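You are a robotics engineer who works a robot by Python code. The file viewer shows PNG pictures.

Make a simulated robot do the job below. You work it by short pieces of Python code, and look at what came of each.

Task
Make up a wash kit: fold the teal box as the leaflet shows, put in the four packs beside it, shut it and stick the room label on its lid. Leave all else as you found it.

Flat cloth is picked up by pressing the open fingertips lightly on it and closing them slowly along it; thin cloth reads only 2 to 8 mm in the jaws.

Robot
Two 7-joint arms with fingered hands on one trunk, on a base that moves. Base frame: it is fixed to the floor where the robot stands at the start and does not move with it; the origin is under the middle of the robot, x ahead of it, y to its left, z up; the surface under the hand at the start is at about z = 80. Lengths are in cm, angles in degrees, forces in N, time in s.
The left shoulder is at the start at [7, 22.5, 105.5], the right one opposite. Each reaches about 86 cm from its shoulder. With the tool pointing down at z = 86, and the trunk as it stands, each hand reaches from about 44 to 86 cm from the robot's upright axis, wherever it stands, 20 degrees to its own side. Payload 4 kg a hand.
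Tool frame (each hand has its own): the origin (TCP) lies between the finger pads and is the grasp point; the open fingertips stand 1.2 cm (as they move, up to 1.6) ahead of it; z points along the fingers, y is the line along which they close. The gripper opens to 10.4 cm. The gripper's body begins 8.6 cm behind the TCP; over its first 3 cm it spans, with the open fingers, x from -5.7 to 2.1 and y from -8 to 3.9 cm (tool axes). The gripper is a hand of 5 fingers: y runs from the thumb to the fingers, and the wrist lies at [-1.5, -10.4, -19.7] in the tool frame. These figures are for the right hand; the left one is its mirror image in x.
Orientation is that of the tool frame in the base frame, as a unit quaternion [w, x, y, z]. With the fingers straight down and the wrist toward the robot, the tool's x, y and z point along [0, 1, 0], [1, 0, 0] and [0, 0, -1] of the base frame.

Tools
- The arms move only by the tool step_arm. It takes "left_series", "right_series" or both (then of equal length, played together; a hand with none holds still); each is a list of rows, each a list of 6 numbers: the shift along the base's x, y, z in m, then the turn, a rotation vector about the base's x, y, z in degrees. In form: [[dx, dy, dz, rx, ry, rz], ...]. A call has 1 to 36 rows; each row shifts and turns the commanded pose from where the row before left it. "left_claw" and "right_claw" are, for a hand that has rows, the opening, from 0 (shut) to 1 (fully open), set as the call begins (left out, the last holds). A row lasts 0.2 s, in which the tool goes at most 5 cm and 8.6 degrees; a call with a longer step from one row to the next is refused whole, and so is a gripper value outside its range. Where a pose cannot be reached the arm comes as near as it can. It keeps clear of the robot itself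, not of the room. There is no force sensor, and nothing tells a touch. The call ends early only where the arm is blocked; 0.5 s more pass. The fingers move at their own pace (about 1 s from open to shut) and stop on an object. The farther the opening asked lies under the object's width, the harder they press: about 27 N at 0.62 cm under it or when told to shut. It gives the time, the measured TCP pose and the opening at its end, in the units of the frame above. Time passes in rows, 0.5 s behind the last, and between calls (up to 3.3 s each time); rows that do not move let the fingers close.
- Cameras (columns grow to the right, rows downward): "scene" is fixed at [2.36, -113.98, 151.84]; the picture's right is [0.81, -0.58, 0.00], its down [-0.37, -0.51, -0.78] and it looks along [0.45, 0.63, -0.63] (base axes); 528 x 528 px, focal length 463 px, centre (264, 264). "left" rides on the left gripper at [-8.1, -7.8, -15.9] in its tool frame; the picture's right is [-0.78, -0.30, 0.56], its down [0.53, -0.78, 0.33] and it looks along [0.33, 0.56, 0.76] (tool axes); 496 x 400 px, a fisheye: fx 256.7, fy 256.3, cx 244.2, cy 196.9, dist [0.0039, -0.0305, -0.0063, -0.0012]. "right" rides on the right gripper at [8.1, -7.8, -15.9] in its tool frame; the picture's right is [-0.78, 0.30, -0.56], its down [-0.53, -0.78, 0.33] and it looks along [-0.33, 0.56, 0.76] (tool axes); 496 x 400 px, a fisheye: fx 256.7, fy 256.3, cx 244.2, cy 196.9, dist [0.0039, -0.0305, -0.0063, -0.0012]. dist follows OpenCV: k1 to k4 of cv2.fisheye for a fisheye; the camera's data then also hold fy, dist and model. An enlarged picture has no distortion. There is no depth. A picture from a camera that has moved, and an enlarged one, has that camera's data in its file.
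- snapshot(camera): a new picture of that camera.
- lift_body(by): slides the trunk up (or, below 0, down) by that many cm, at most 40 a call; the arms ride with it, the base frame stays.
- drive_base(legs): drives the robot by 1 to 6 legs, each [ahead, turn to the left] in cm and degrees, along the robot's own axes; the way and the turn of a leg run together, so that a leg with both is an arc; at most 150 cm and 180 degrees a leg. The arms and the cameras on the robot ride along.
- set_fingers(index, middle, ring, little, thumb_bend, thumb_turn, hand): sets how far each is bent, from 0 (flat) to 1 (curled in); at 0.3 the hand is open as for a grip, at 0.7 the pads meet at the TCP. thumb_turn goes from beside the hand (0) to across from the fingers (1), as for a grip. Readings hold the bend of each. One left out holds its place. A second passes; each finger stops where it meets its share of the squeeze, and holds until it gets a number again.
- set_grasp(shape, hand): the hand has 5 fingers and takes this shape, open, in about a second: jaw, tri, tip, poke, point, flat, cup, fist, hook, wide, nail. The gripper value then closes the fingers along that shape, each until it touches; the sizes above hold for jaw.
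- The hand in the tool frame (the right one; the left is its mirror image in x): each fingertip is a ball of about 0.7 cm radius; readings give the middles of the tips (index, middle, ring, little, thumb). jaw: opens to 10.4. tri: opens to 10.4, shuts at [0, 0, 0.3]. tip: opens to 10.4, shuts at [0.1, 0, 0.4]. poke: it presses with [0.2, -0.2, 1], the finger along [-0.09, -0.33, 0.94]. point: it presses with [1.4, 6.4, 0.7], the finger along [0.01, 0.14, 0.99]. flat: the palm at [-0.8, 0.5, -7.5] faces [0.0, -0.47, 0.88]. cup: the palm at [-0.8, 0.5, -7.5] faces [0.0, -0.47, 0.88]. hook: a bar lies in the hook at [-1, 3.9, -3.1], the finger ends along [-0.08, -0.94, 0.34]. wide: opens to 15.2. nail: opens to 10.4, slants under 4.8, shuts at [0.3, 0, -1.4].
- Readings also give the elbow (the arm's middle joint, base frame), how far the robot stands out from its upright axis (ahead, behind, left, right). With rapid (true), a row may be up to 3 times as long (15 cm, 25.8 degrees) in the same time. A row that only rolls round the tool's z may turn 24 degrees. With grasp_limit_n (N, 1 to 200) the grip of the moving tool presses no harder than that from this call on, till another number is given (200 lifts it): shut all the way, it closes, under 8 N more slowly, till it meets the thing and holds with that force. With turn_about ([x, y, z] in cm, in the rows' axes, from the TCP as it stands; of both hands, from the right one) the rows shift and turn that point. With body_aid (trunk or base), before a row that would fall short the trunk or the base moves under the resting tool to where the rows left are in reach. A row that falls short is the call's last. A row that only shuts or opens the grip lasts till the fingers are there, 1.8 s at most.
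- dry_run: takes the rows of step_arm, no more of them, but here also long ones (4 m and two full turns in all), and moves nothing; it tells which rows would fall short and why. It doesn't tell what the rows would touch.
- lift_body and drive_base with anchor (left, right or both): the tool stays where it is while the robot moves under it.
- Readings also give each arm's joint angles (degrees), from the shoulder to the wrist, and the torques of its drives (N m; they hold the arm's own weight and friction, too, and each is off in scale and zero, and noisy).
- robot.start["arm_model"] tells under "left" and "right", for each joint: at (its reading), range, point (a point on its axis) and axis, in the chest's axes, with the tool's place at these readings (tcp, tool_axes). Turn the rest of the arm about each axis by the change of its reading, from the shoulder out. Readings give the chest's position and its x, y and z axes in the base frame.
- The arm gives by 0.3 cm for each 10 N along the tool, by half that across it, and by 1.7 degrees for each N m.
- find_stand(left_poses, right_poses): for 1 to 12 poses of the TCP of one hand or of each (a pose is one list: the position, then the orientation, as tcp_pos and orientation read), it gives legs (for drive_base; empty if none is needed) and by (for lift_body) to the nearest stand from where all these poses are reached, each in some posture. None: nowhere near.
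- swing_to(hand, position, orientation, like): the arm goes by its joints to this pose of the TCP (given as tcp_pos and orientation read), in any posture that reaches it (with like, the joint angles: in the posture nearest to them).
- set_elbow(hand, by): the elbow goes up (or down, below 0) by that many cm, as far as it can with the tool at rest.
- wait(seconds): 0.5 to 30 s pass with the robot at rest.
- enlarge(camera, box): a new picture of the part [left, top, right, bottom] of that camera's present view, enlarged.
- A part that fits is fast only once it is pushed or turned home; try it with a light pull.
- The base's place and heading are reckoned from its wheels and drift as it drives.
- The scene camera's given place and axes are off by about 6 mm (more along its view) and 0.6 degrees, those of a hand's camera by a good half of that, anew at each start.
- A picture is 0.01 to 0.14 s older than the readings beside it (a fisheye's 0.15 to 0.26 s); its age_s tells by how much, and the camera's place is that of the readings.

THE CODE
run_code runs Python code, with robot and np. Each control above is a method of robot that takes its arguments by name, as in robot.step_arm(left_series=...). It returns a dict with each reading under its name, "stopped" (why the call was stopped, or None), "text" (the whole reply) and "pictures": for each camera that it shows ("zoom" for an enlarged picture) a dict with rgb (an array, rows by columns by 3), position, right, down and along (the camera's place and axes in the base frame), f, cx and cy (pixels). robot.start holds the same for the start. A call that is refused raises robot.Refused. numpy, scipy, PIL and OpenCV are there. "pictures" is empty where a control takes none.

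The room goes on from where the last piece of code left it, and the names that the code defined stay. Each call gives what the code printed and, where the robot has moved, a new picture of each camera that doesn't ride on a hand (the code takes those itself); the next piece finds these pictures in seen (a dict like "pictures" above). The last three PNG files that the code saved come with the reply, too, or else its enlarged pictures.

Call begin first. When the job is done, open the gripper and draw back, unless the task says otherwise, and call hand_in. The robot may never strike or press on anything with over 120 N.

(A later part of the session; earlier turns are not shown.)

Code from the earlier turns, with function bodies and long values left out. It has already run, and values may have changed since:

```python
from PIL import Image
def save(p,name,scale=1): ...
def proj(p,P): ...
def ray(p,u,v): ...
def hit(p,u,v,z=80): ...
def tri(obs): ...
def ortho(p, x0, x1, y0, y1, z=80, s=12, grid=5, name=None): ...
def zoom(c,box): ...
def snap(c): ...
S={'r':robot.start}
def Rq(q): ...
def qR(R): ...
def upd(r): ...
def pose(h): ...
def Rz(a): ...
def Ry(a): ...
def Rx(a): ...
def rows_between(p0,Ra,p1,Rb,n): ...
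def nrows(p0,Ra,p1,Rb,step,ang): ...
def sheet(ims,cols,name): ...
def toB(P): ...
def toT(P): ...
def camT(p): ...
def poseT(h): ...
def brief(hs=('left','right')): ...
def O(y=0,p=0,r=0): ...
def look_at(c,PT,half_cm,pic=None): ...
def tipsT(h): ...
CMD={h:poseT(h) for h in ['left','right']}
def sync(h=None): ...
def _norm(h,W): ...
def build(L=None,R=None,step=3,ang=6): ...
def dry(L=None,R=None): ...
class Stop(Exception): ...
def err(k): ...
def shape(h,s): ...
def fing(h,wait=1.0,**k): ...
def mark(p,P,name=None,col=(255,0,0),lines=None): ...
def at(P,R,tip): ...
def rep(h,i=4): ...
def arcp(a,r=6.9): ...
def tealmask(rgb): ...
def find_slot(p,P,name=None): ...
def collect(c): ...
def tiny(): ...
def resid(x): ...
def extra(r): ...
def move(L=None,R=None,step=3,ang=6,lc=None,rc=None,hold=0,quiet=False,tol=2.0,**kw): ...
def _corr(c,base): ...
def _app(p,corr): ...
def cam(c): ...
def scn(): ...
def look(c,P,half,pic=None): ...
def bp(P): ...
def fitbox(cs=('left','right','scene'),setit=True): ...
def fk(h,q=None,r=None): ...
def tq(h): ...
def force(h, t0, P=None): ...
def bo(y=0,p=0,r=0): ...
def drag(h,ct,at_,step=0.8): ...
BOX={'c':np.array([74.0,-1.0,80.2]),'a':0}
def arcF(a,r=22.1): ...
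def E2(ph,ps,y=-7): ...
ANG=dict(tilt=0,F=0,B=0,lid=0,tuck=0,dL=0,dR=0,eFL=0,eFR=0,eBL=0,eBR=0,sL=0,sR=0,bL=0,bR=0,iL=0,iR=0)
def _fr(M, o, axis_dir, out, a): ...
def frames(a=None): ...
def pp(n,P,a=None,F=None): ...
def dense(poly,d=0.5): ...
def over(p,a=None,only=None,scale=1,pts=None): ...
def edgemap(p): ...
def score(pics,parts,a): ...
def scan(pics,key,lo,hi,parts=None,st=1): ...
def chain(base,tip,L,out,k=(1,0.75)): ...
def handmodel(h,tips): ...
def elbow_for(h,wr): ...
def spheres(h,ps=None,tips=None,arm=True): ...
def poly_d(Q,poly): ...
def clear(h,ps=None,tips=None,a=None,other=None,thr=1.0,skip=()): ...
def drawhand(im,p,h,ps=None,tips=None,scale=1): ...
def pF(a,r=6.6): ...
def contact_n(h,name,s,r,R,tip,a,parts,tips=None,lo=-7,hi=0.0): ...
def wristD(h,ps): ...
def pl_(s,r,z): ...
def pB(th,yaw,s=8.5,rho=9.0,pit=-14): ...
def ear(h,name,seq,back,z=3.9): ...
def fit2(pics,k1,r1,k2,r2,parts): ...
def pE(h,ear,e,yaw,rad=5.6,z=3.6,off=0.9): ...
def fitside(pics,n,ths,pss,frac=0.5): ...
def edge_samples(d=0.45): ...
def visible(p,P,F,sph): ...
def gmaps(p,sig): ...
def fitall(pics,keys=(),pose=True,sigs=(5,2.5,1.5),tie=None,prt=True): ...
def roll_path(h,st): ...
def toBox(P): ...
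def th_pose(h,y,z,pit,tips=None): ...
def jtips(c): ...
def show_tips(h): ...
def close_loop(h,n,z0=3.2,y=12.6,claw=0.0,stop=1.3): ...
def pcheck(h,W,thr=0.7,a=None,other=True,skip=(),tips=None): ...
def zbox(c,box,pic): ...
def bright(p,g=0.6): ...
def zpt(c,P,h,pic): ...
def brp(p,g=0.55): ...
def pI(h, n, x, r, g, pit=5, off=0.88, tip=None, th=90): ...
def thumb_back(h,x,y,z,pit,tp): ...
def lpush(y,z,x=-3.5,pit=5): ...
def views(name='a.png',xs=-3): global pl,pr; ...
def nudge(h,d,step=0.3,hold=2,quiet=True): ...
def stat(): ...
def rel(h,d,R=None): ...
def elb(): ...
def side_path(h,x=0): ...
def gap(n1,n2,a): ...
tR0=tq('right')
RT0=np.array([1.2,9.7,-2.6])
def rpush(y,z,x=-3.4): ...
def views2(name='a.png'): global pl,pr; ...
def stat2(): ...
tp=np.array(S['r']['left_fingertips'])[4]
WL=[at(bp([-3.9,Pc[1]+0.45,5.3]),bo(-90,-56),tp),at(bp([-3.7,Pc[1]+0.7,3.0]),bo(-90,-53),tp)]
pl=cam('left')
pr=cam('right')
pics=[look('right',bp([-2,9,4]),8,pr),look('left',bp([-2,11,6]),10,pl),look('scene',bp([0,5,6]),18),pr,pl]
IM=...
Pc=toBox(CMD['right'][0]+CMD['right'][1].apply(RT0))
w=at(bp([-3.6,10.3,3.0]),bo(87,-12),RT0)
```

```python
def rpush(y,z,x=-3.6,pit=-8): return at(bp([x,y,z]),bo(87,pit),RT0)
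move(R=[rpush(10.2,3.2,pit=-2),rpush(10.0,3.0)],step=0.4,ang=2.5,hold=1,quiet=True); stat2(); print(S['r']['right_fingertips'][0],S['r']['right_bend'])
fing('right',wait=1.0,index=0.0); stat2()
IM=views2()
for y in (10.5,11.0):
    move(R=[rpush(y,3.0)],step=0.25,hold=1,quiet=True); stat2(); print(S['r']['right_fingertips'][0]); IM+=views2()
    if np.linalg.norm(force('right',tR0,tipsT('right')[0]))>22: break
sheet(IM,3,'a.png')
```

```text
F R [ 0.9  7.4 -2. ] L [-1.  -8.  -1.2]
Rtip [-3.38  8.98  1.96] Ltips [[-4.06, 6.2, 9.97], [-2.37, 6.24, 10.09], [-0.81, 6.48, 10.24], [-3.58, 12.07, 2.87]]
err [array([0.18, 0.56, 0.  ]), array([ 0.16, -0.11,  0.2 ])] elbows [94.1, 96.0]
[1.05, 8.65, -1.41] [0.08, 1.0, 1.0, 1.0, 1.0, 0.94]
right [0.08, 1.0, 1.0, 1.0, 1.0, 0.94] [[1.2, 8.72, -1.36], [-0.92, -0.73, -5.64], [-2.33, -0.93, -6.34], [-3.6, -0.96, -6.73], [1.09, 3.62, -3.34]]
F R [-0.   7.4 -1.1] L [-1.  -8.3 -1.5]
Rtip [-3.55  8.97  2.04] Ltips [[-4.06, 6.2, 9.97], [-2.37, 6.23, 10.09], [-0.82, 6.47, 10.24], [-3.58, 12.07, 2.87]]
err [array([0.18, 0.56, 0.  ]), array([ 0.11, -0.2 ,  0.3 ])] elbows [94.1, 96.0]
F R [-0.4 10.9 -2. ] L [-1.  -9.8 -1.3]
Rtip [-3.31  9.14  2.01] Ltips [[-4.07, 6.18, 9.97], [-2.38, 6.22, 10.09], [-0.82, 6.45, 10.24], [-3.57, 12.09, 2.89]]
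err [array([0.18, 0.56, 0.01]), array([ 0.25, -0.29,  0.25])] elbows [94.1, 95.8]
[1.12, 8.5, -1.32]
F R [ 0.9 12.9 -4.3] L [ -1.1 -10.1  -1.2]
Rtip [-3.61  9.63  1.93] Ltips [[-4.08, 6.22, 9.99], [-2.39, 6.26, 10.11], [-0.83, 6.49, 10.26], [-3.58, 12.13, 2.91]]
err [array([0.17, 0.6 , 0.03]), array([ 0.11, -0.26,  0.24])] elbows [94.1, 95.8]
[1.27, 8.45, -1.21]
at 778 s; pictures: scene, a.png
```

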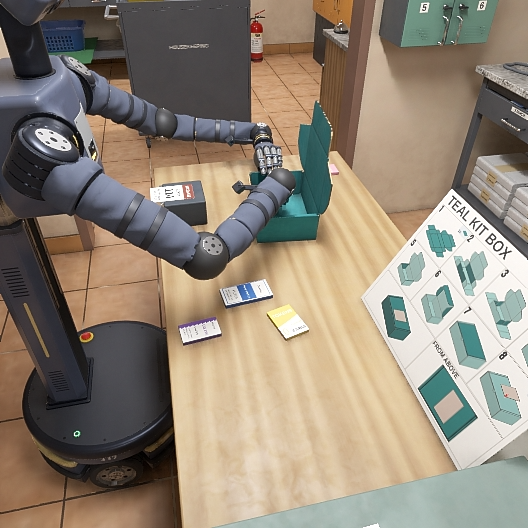

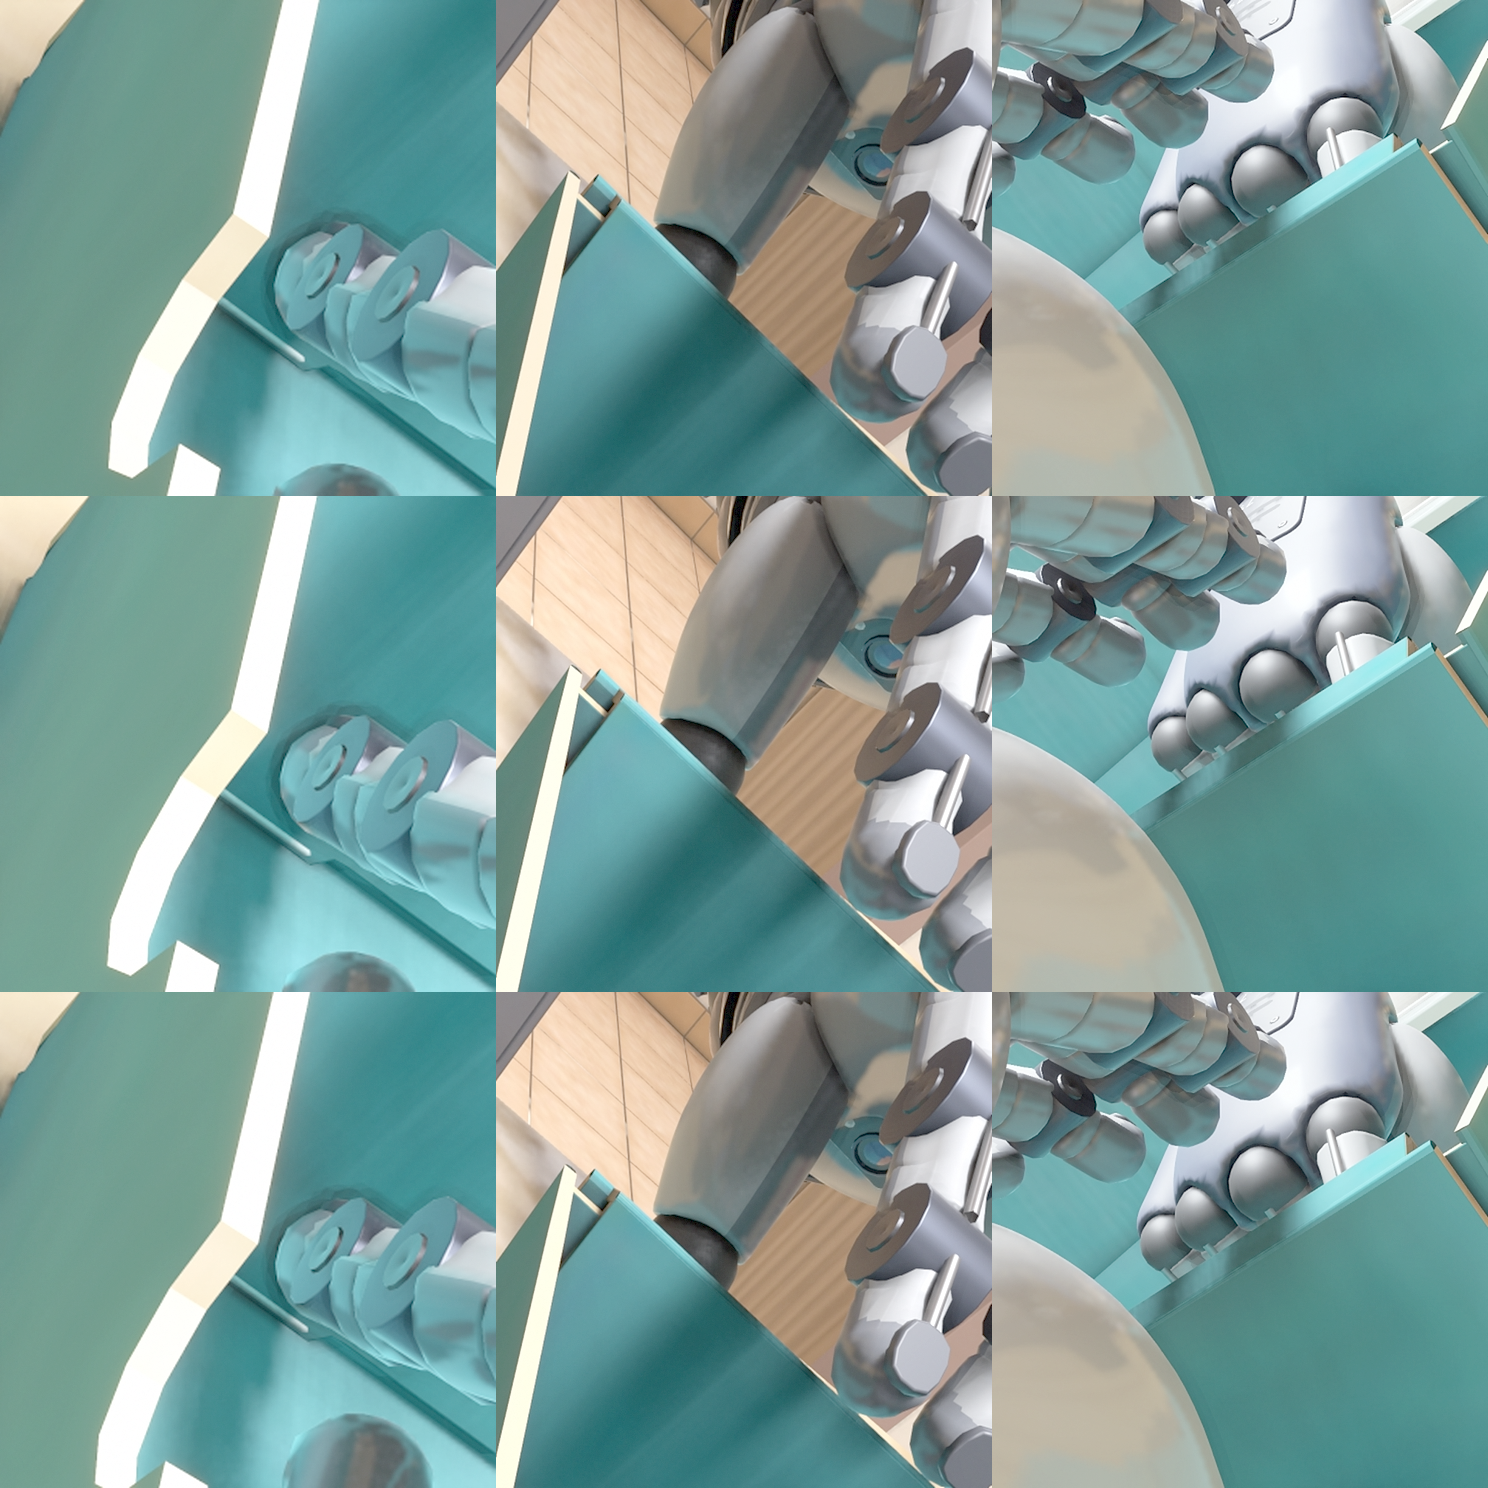

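```python
move(R=[rpush(11.45,3.2)],step=0.25,hold=2,quiet=True); stat2(); print(S['r']['right_fingertips'][0])
pl=cam('left'); pr=cam('right'); pics=[look('right',bp([-2,9,4]),8,pr),look('left',bp([-2,11,6]),10,pl),look('scene',bp([0,5,6]),18),pr,pl]
ANG.update(bL=72,iL=103)
fitall(pics,['F','B','sL','iL']); stat2()
z1=look('right',bp([-4,11,0.5]),2.5,pr); z2=look('scene',bp([4,11,0.5]),3.5); z3=look('scene',bp([6,11,7.5]),3.5)
sl=[bp([x,y,0.22]) for x in (-5.6,-2.5,2.5,5.6) for y in (11.2,11.64)]
sheet([over(brp(p),only=['sL','iL','F','B'],pts=sl) for p in pics[:3]]+[over(brp(p),only=[],pts=sl) for p in [z1,z2,z3]],3,'a.png')
```

```text
F R [-0.6 11.9  2.8] L [ -0.8 -11.2  -0.7]
Rtip [-3.31 10.06  1.98] Ltips [[-3.93, 6.3, 10.09], [-2.24, 6.33, 10.21], [-0.69, 6.57, 10.35], [-3.42, 12.31, 2.92]]
err [array([0.3 , 0.68, 0.14]), array([ 0.26, -0.48, -0.1 ])] elbows [94.5, 96.5]
[1.14, 8.65, -1.54]
box [74.31  2.45] -6.56 {'F': np.float64(87.9), 'B': np.float64(85.0), 'sL': np.float64(91.6), 'iL': np.float64(102.6)}
F R [-0.6 11.9  2.8] L [ -0.8 -11.2  -0.7]
Rtip [-3.27  9.99  1.98] Ltips [[-3.92, 6.24, 10.09], [-2.23, 6.27, 10.21], [-0.67, 6.49, 10.35], [-3.36, 12.25, 2.92]]
err [array([0.3 , 0.68, 0.14]), array([ 0.26, -0.48, -0.1 ])] elbows [94.5, 96.5]
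at 779 s; pictures: scene, a.png
```

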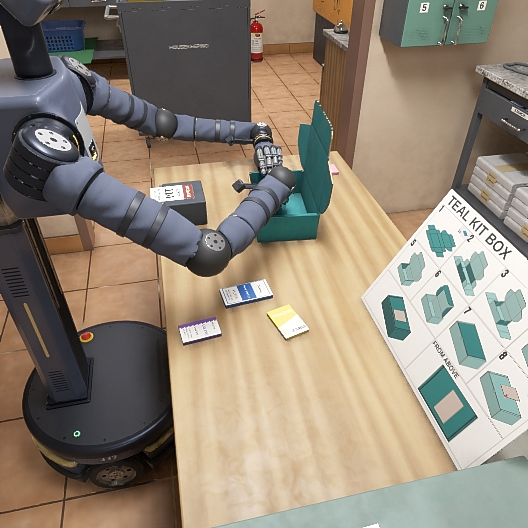

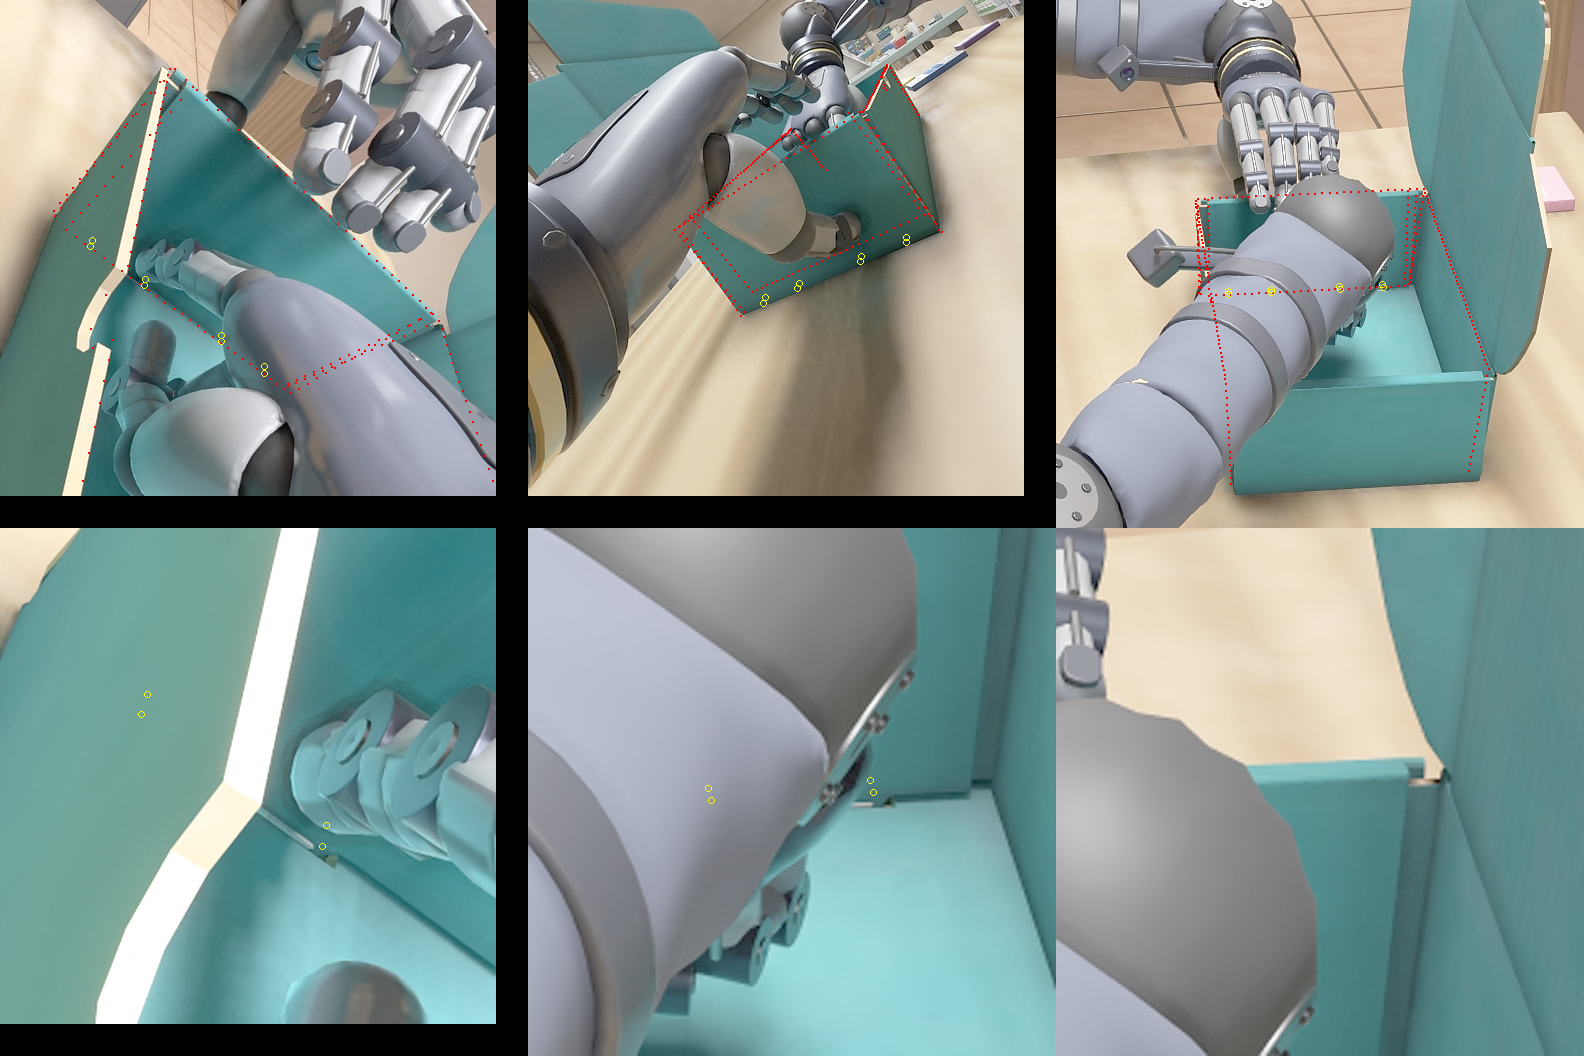

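```python
move(R=[rpush(11.3,2.5)],step=0.25,hold=1,quiet=True); stat2()
IM=views2()
move(R=[rpush(10.0,2.5),rpush(8.2,3.2,pit=-5)],step=0.35,hold=2,quiet=True); stat2()
IM+=views2(); sheet(IM,3,'a.png')
```

```text
F R [-0.7 12.7 -0.1] L [ -1.3 -12.6  -0.6]
Rtip [-3.6  10.04  1.84] Ltips [[-3.91, 6.26, 10.09], [-2.22, 6.29, 10.21], [-0.66, 6.52, 10.36], [-3.36, 12.3, 2.93]]
err [array([0.3 , 0.72, 0.15]), array([ 0.09, -0.61,  0.06])] elbows [94.5, 96.2]
F R [-1.1  0.6  0.6] L [ 0.2 -0.1 -0.4]
Rtip [-3.65  8.14  3.25] Ltips [[-3.99, 5.75, 9.92], [-2.3, 5.77, 10.03], [-0.74, 5.99, 10.18], [-3.58, 11.32, 3.07]]
err [array([ 0.25,  0.12, -0.09]), array([-0.04, -0.08,  0.05])] elbows [94.0, 97.1]
at 784 s; pictures: scene, a.png
```

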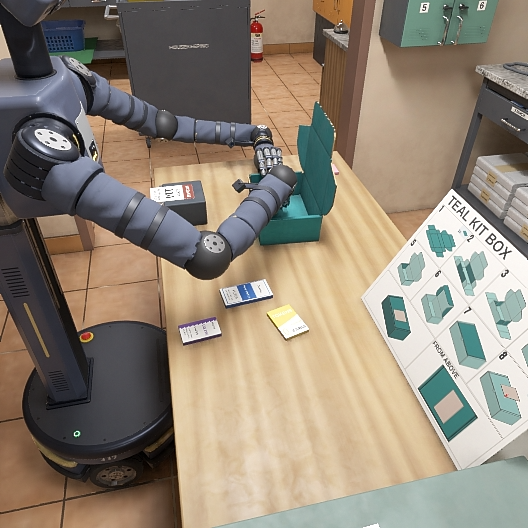

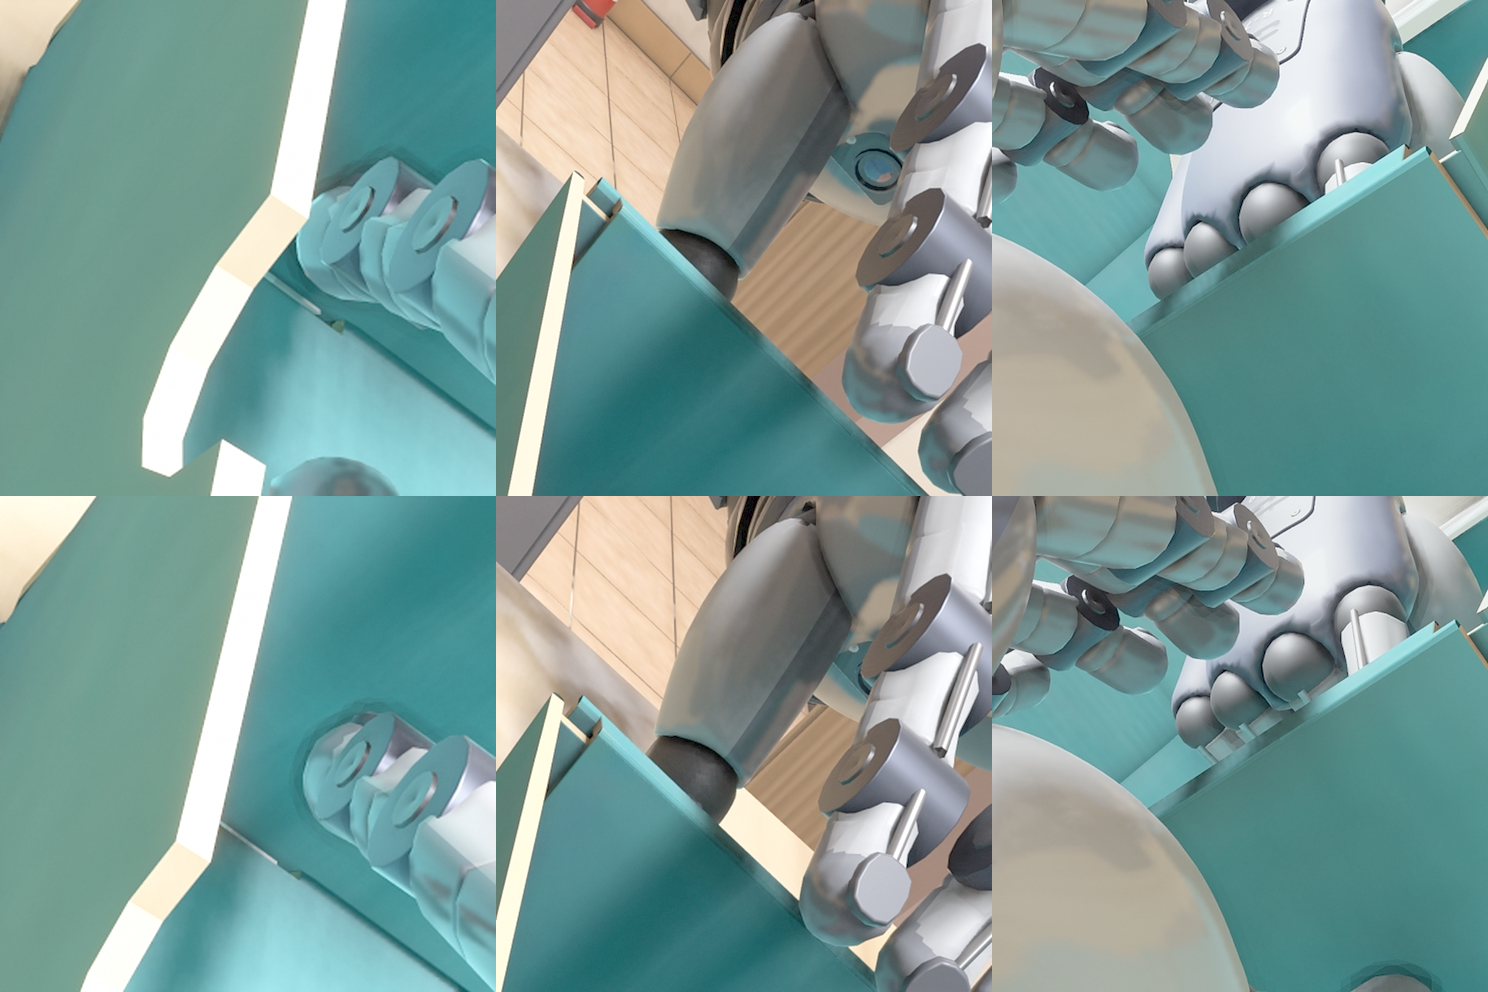

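```python
ANG.update(sL=90,bL=85,iL=95)
WR=[rpush(6.5,6,pit=0),rpush(3,12,pit=5)]; pcheck('right',WR,thr=1.0); move(R=WR,step=1.5,hold=1,quiet=True)
nudge('left',[0,0.6,0],hold=1)
pl=cam('left'); pr=cam('right'); pics=[look('right',bp([-2,5,4]),12,pr),look('left',bp([-2,11,6]),10,pl),look('scene',bp([0,5,6]),18),pr,pl]
fitall(pics,['F','B','sL']); stat2()
tp=np.array(S['r']['left_fingertips'])[4]
move(L=[at(bp([-2.0,12.95,7.0]),bo(-90,-59),tp)],step=1,ang=3,quiet=True); 
fing('left',wait=3,index=0.745,middle=0.745,ring=0.735,little=0.48); stat2(); elb()
IM=views2(); tiny()
```

```text
check 9 [(-0.1, 'ix3/other-ix3', 5), (0.5, 'ix2/other-ix3', 3), (1.3, 'ix1/other-ix3', 1)]
box [74.27  0.68] -4.44 {'F': np.float64(87.8), 'B': np.float64(85.2), 'sL': np.float64(93.0)}
F R [-0.5 -0.5  0.5] L [ 0.1  1.  -0.8]
Rtip [-3.51  4.78 12.09] Ltips [[-3.88, 8.23, 9.97], [-2.19, 8.18, 10.08], [-0.62, 8.35, 10.23], [-3.27, 13.77, 3.11]]
err [array([ 0.21,  0.08, -0.05]), array([0.07, 0.01, 0.19])] elbows [94.1, 103.3]
left [0.74, 0.74, 0.73, 0.48, 0.55, 1.0] [[-0.37, -0.22, -0.08], [1.01, -0.09, -0.44], [2.62, -0.04, -0.57], [4.24, 3.79, -1.22], [-0.07, -3.39, 0.22]]
F R [-0.4 -0.8  0.7] L [ 0.5 -0.6 -1. ]
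Rtip [-3.52  4.77 12.09] Ltips [[-2.2, 11.55, 10.11], [-0.81, 11.79, 10.41], [0.8, 11.87, 10.52], [-1.9, 12.95, 7.25]]
err [array([0.11, 0.1 , 0.09]), array([0.06, 0.01, 0.19])] elbows [94.1, 103.4]
at 792 s; pictures: scene, a.png, t.png
```

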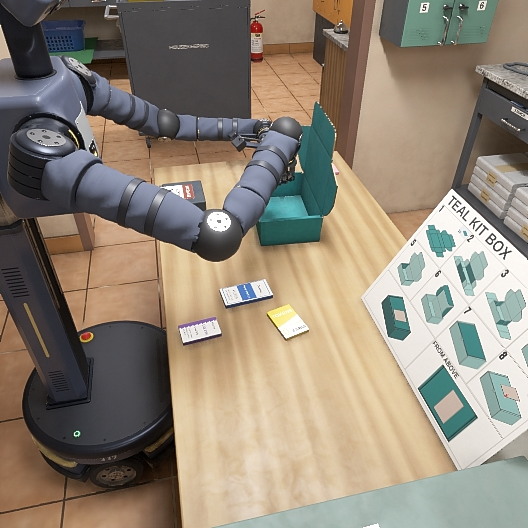

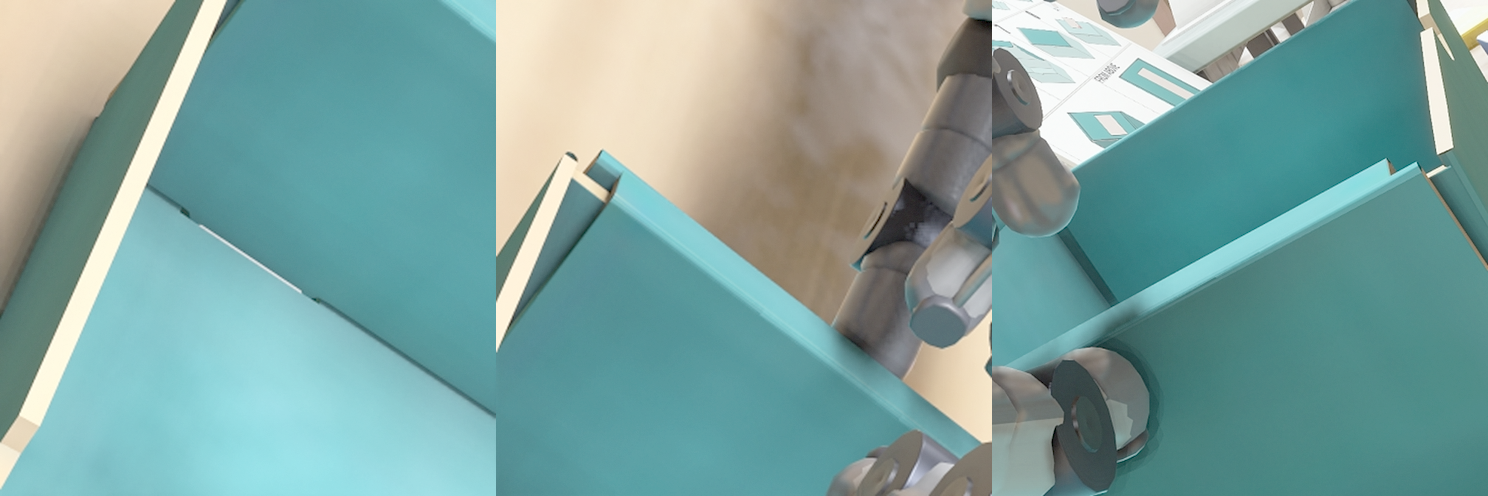

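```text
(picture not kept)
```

```python
tL0=tq('left')
nudge('left',[0,-0.5,-0.9],step=0.4,hold=1); stat2()
IM=views2()
for dz in (-0.9,-0.6,-0.4):
    assert S['r']['left_elbow'][2]>89.5
    nudge('left',[0,0,dz],step=0.3,hold=2); stat2()
    if force('left',tL0,tipsT('left')[1])[2]<-17: break
IM+=views2()
nudge('left',[0,0.3,3.0],step=0.5,hold=2); stat2(); IM+=views2(); sheet(IM,3,'a.png'); tiny()
```

```text
F R [-0.4 -0.7  0.7] L [-0.1 -0.1 -0.1]
Rtip [-3.51  4.79 12.09] Ltips [[-2.03, 11.01, 9.13], [-0.65, 11.25, 9.43], [0.96, 11.33, 9.54], [-1.73, 12.41, 6.27]]
err [array([0.28, 0.06, 0.01]), array([0.07, 0.02, 0.19])] elbows [94.1, 103.4]
F R [-0.4 -0.6  0.6] L [-0.4 -0.1 -4.4]
Rtip [-3.55  4.77 12.11] Ltips [[-2.17, 11.21, 8.36], [-0.64, 11.24, 8.48], [0.93, 11.39, 8.7], [-1.8, 12.58, 5.34]]
err [array([0.25, 0.12, 0.06]), array([0.03, 0.  , 0.21])] elbows [94.0, 103.4]
F R [-0.5 -0.9  0.8] L [  2.   -1.1 -15. ]
Rtip [-3.68  4.67 12.04] Ltips [[-2.18, 11.16, 8.27], [-0.77, 11.17, 8.29], [0.9, 11.42, 8.74], [-1.8, 12.6, 5.36]]
err [array([0.22, 0.16, 0.69]), array([-0.1 , -0.1 ,  0.14])] elbows [93.7, 103.4]
F R [-0.4 -0.4  0.4] L [  1.4  -2.3 -21.4]
Rtip [-3.67  4.7  12.  ] Ltips [[-2.31, 10.97, 8.21], [-0.61, 11.14, 8.38], [0.82, 11.46, 8.54], [-1.94, 12.55, 5.25]]
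err [array([0.08, 0.12, 0.99]), array([-0.09, -0.06,  0.1 ])] elbows [94.1, 103.2]
F R [-0.4 -0.8  0.5] L [0.1 1.7 0.5]
Rtip [-3.47  4.74 11.97] Ltips [[-2.43, 11.37, 10.17], [-0.92, 11.64, 10.24], [0.85, 11.53, 10.48], [-1.79, 12.82, 7.06]]
err [array([ 0.1 ,  0.07, -0.19]), array([ 0.11, -0.02,  0.07])] elbows [94.4, 103.2]
at 800 s; pictures: scene, a.png, t.png
```

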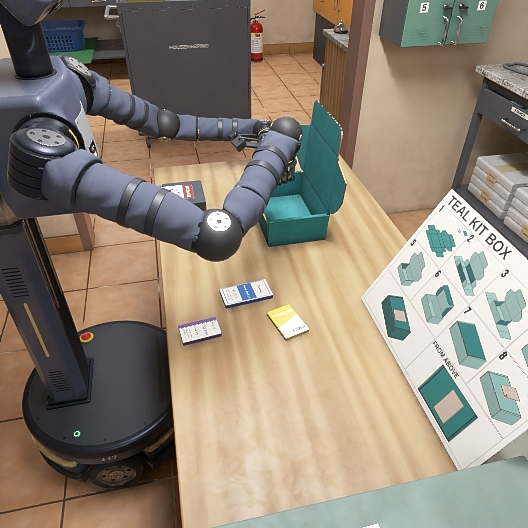

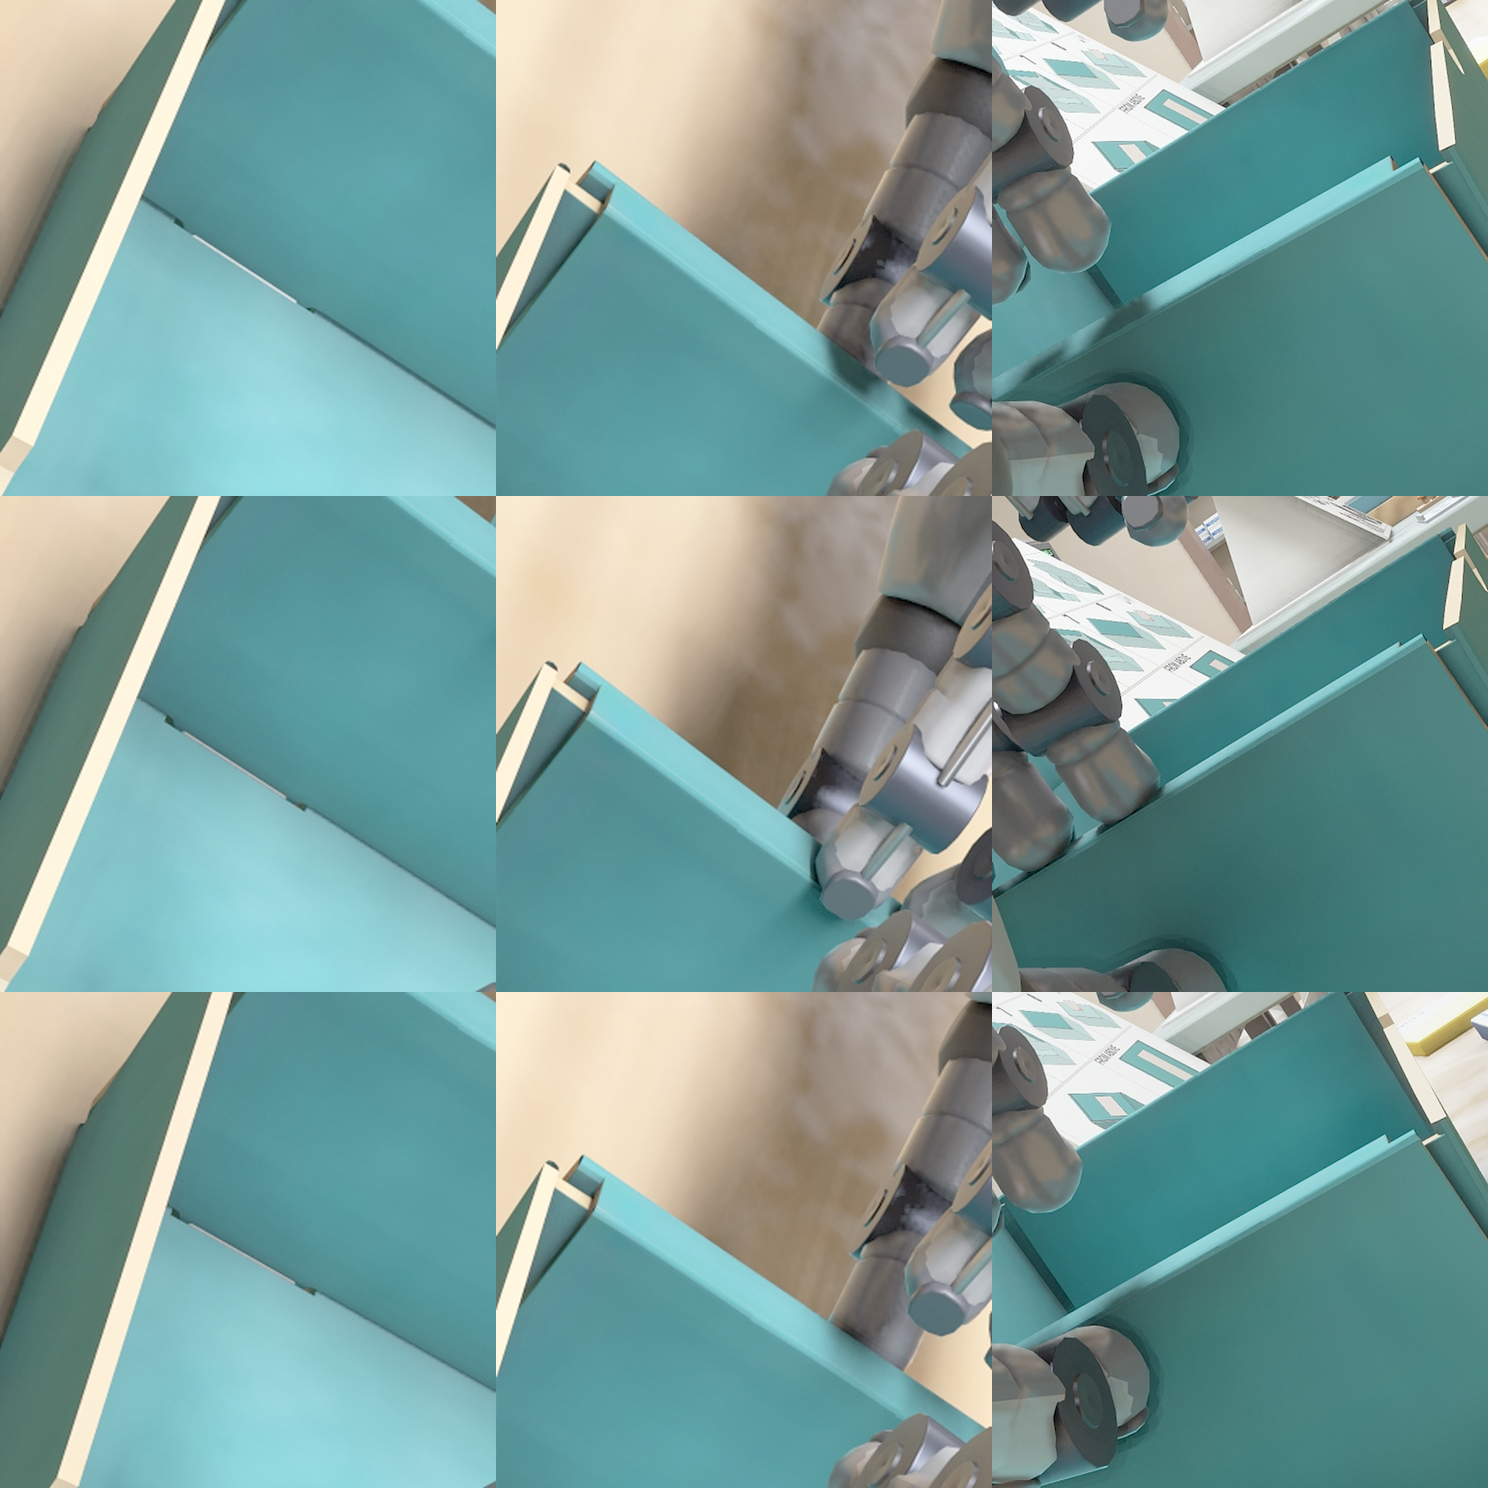

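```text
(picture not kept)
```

```python
ANG.update(sL=92,bL=88,iL=90)
def go(L=None,R=None,thr=0.8,minc=0.3,skip=(),a=None,**kw):
    for h,W_ in (('left',L),('right',R)):
        if W_ is not None:
            m=pcheck(h,W_,thr=thr,skip=skip,a=a)
            if m<minc: raise Stop('clearance %.1f'%m)
    r=move(L=L,R=R,**kw); elb(); return r
move(L=[rel('left',[0,2,2])],step=1.5,quiet=True)
go(L=[(bp([-4,22,16]),bo(-70,-30))],step=2.5)
go(R=[rel('right',[-1,-3,4]),(np.array([64,-16,100.]),O(40,0)),(np.array([62,-36,95.]),O(0,20))],hold=2)
shape('right','jaw'); shape('left','jaw')
pl=cam('left'); pr=cam('right'); zs=look('scene',bp([0,0,10]),22)
BOX['a']=-0.5
fitall([zs,pl,look('left',bp([0,0,6]),16,pl)],['F','B','lid','dL','dR'])
fitall([zs,pl,look('left',bp([0,0,6]),16,pl)],['F','B','sL','sR'],sigs=(2.5,1.5))
sheet([over(brp(pl),scale=1.6),over(zs,scale=1.5),Image.fromarray(pr['rgb']).resize((794,640))],2,'a.png')
```

```text
check 7 []
L [72.2  23.07 96.1 ] ypr [-74.3 -29.6  -0.3] err [0.21 0.14 0.1 ] [ 0.3  0.4 -0. ] j [50, 57, -41, 87, 126, -65, -64] elb [39, 50, 102]
check 26 []
R [ 61.93 -35.84  94.98] ypr [-0.2 19.8  0.2] err [-0.07  0.16 -0.02] [ 0.2 -0.2 -0.2] j [66, 75, -55, 114, 79, -89, 36] elb [33, -54, 110]
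right jaw [[0.66, 5.88, 0.32], [-1.11, 5.92, 0.46], [-2.82, 5.97, 0.09], [-4.24, 5.68, -1.92], [0.03, -5.87, 0.22]]
left jaw [[-0.64, 5.81, 0.31], [1.11, 5.92, 0.33], [2.67, 5.94, 0.16], [4.31, 5.38, -1.64], [-0.04, -5.91, 0.18]]
box [75.24  0.91] 0.16 {'F': np.float64(86.1), 'B': np.float64(82.9), 'lid': np.float64(2.9), 'dL': np.float64(16.4), 'dR': np.float64(4.3)}
box [75.31  0.76] 0.3 {'F': np.float64(87.3), 'B': np.float64(83.2), 'sL': np.float64(89.0), 'sR': np.float64(91.0)}
at 815 s; pictures: scene, a.png
```

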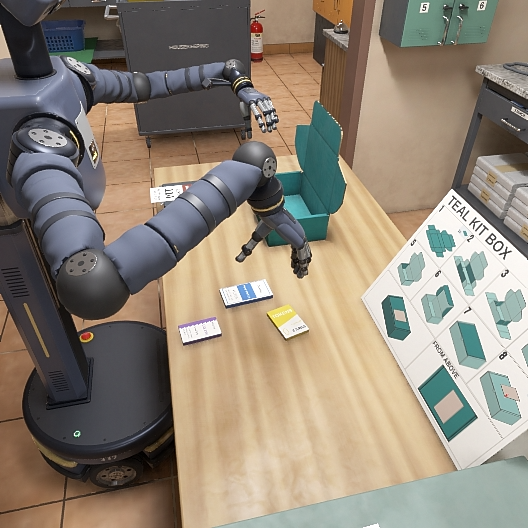

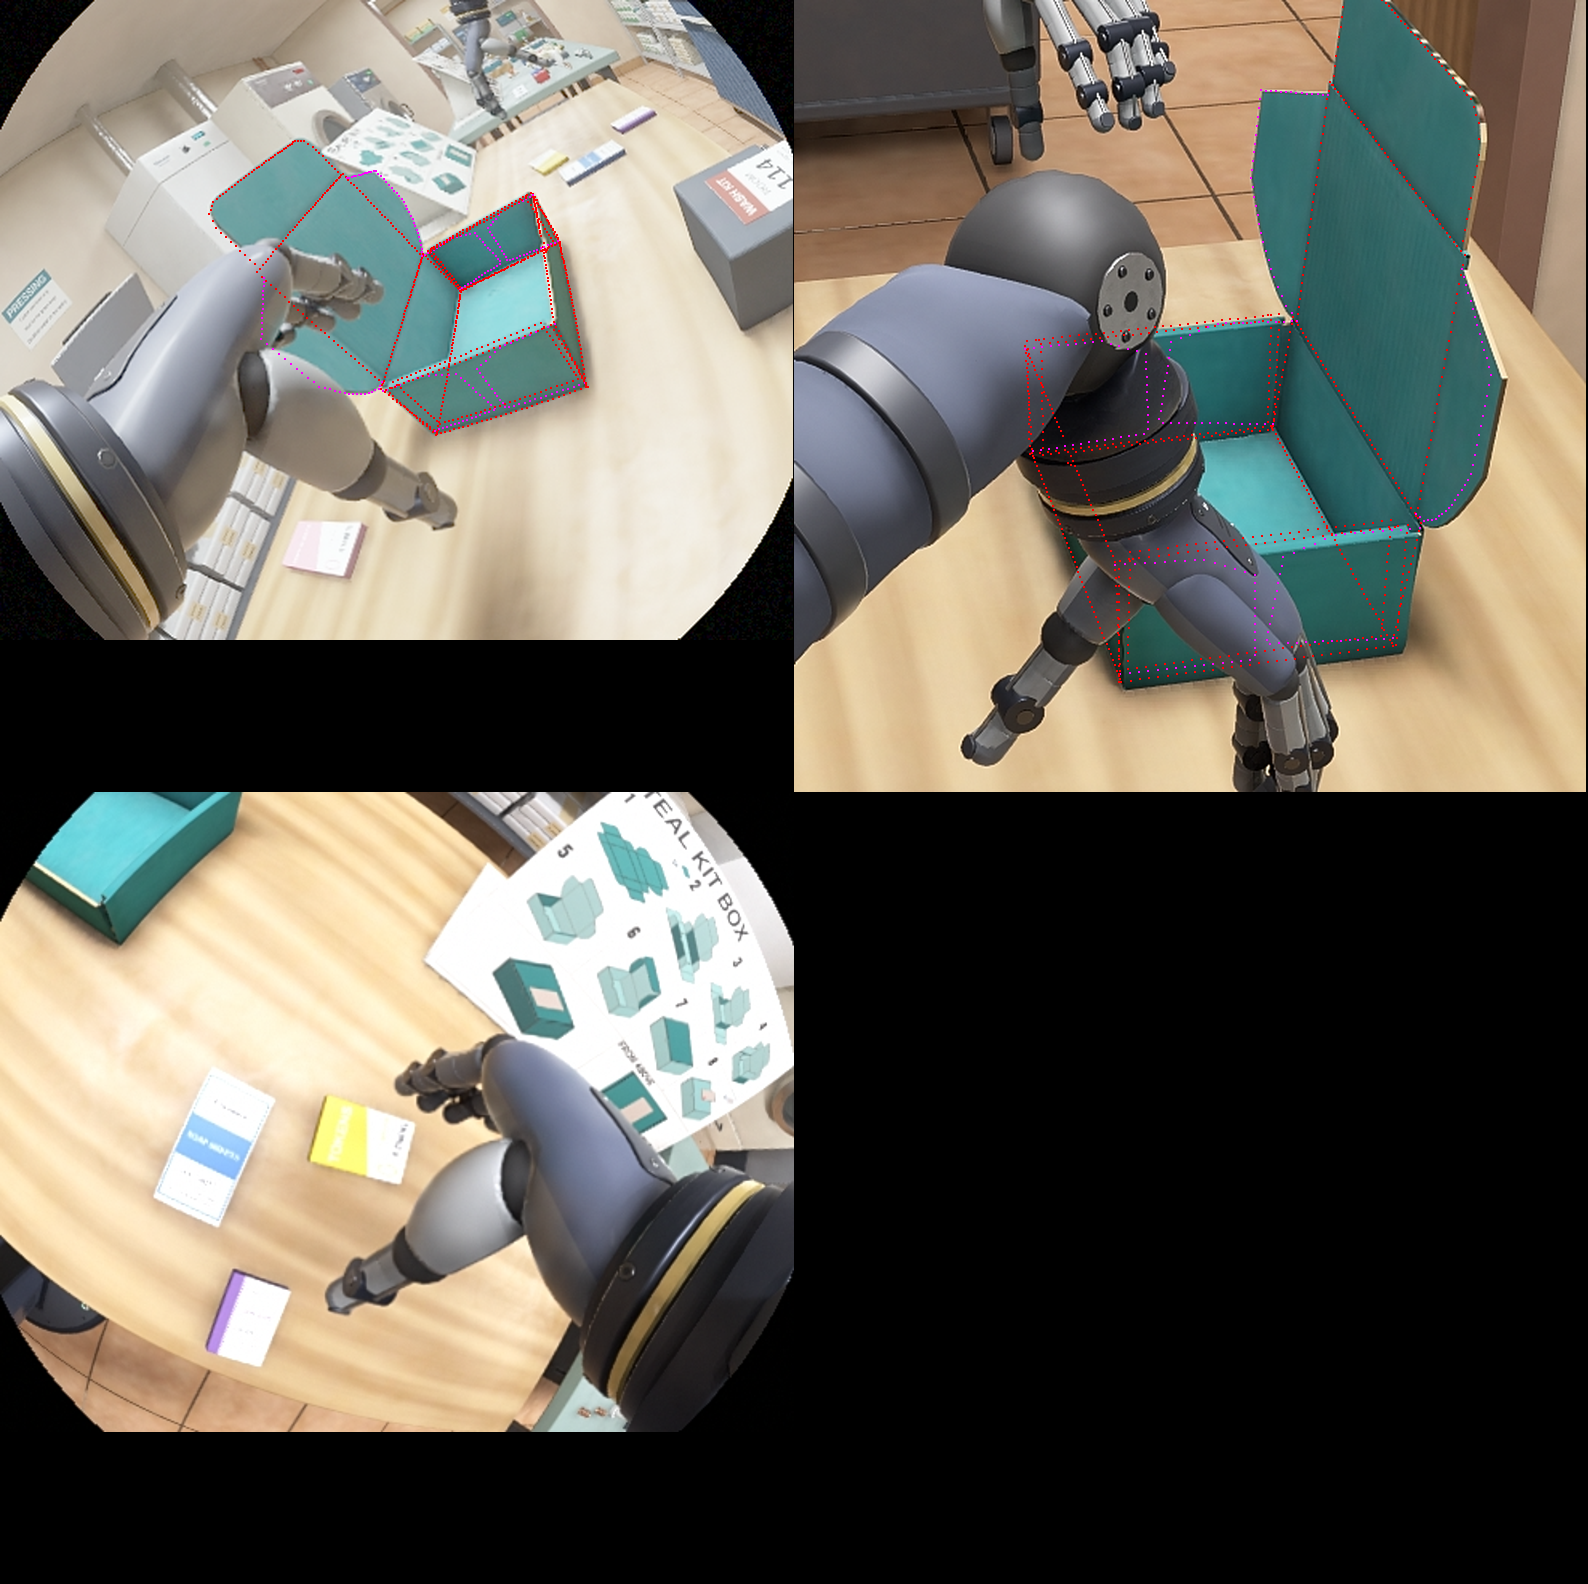

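```python
PK0={'blue':[58.5,-28,81],'yellow':[65.5,-39.5,81],'purple':[48,-39,81]}
ZP={k:(look('right',P,8,pr),look('scene',P,8)) for k,P in PK0.items()}
def dark(p,g=2.0): q=dict(p); q['rgb']=(255*(np.asarray(p['rgb'])/255.)**g).astype(np.uint8); return q
sheet([dark(ZP[k][0]) for k in PK0]+[ZP[k][1] for k in PK0],3,'a.png')
```

```text
at 820 s; pictures: a.png
```

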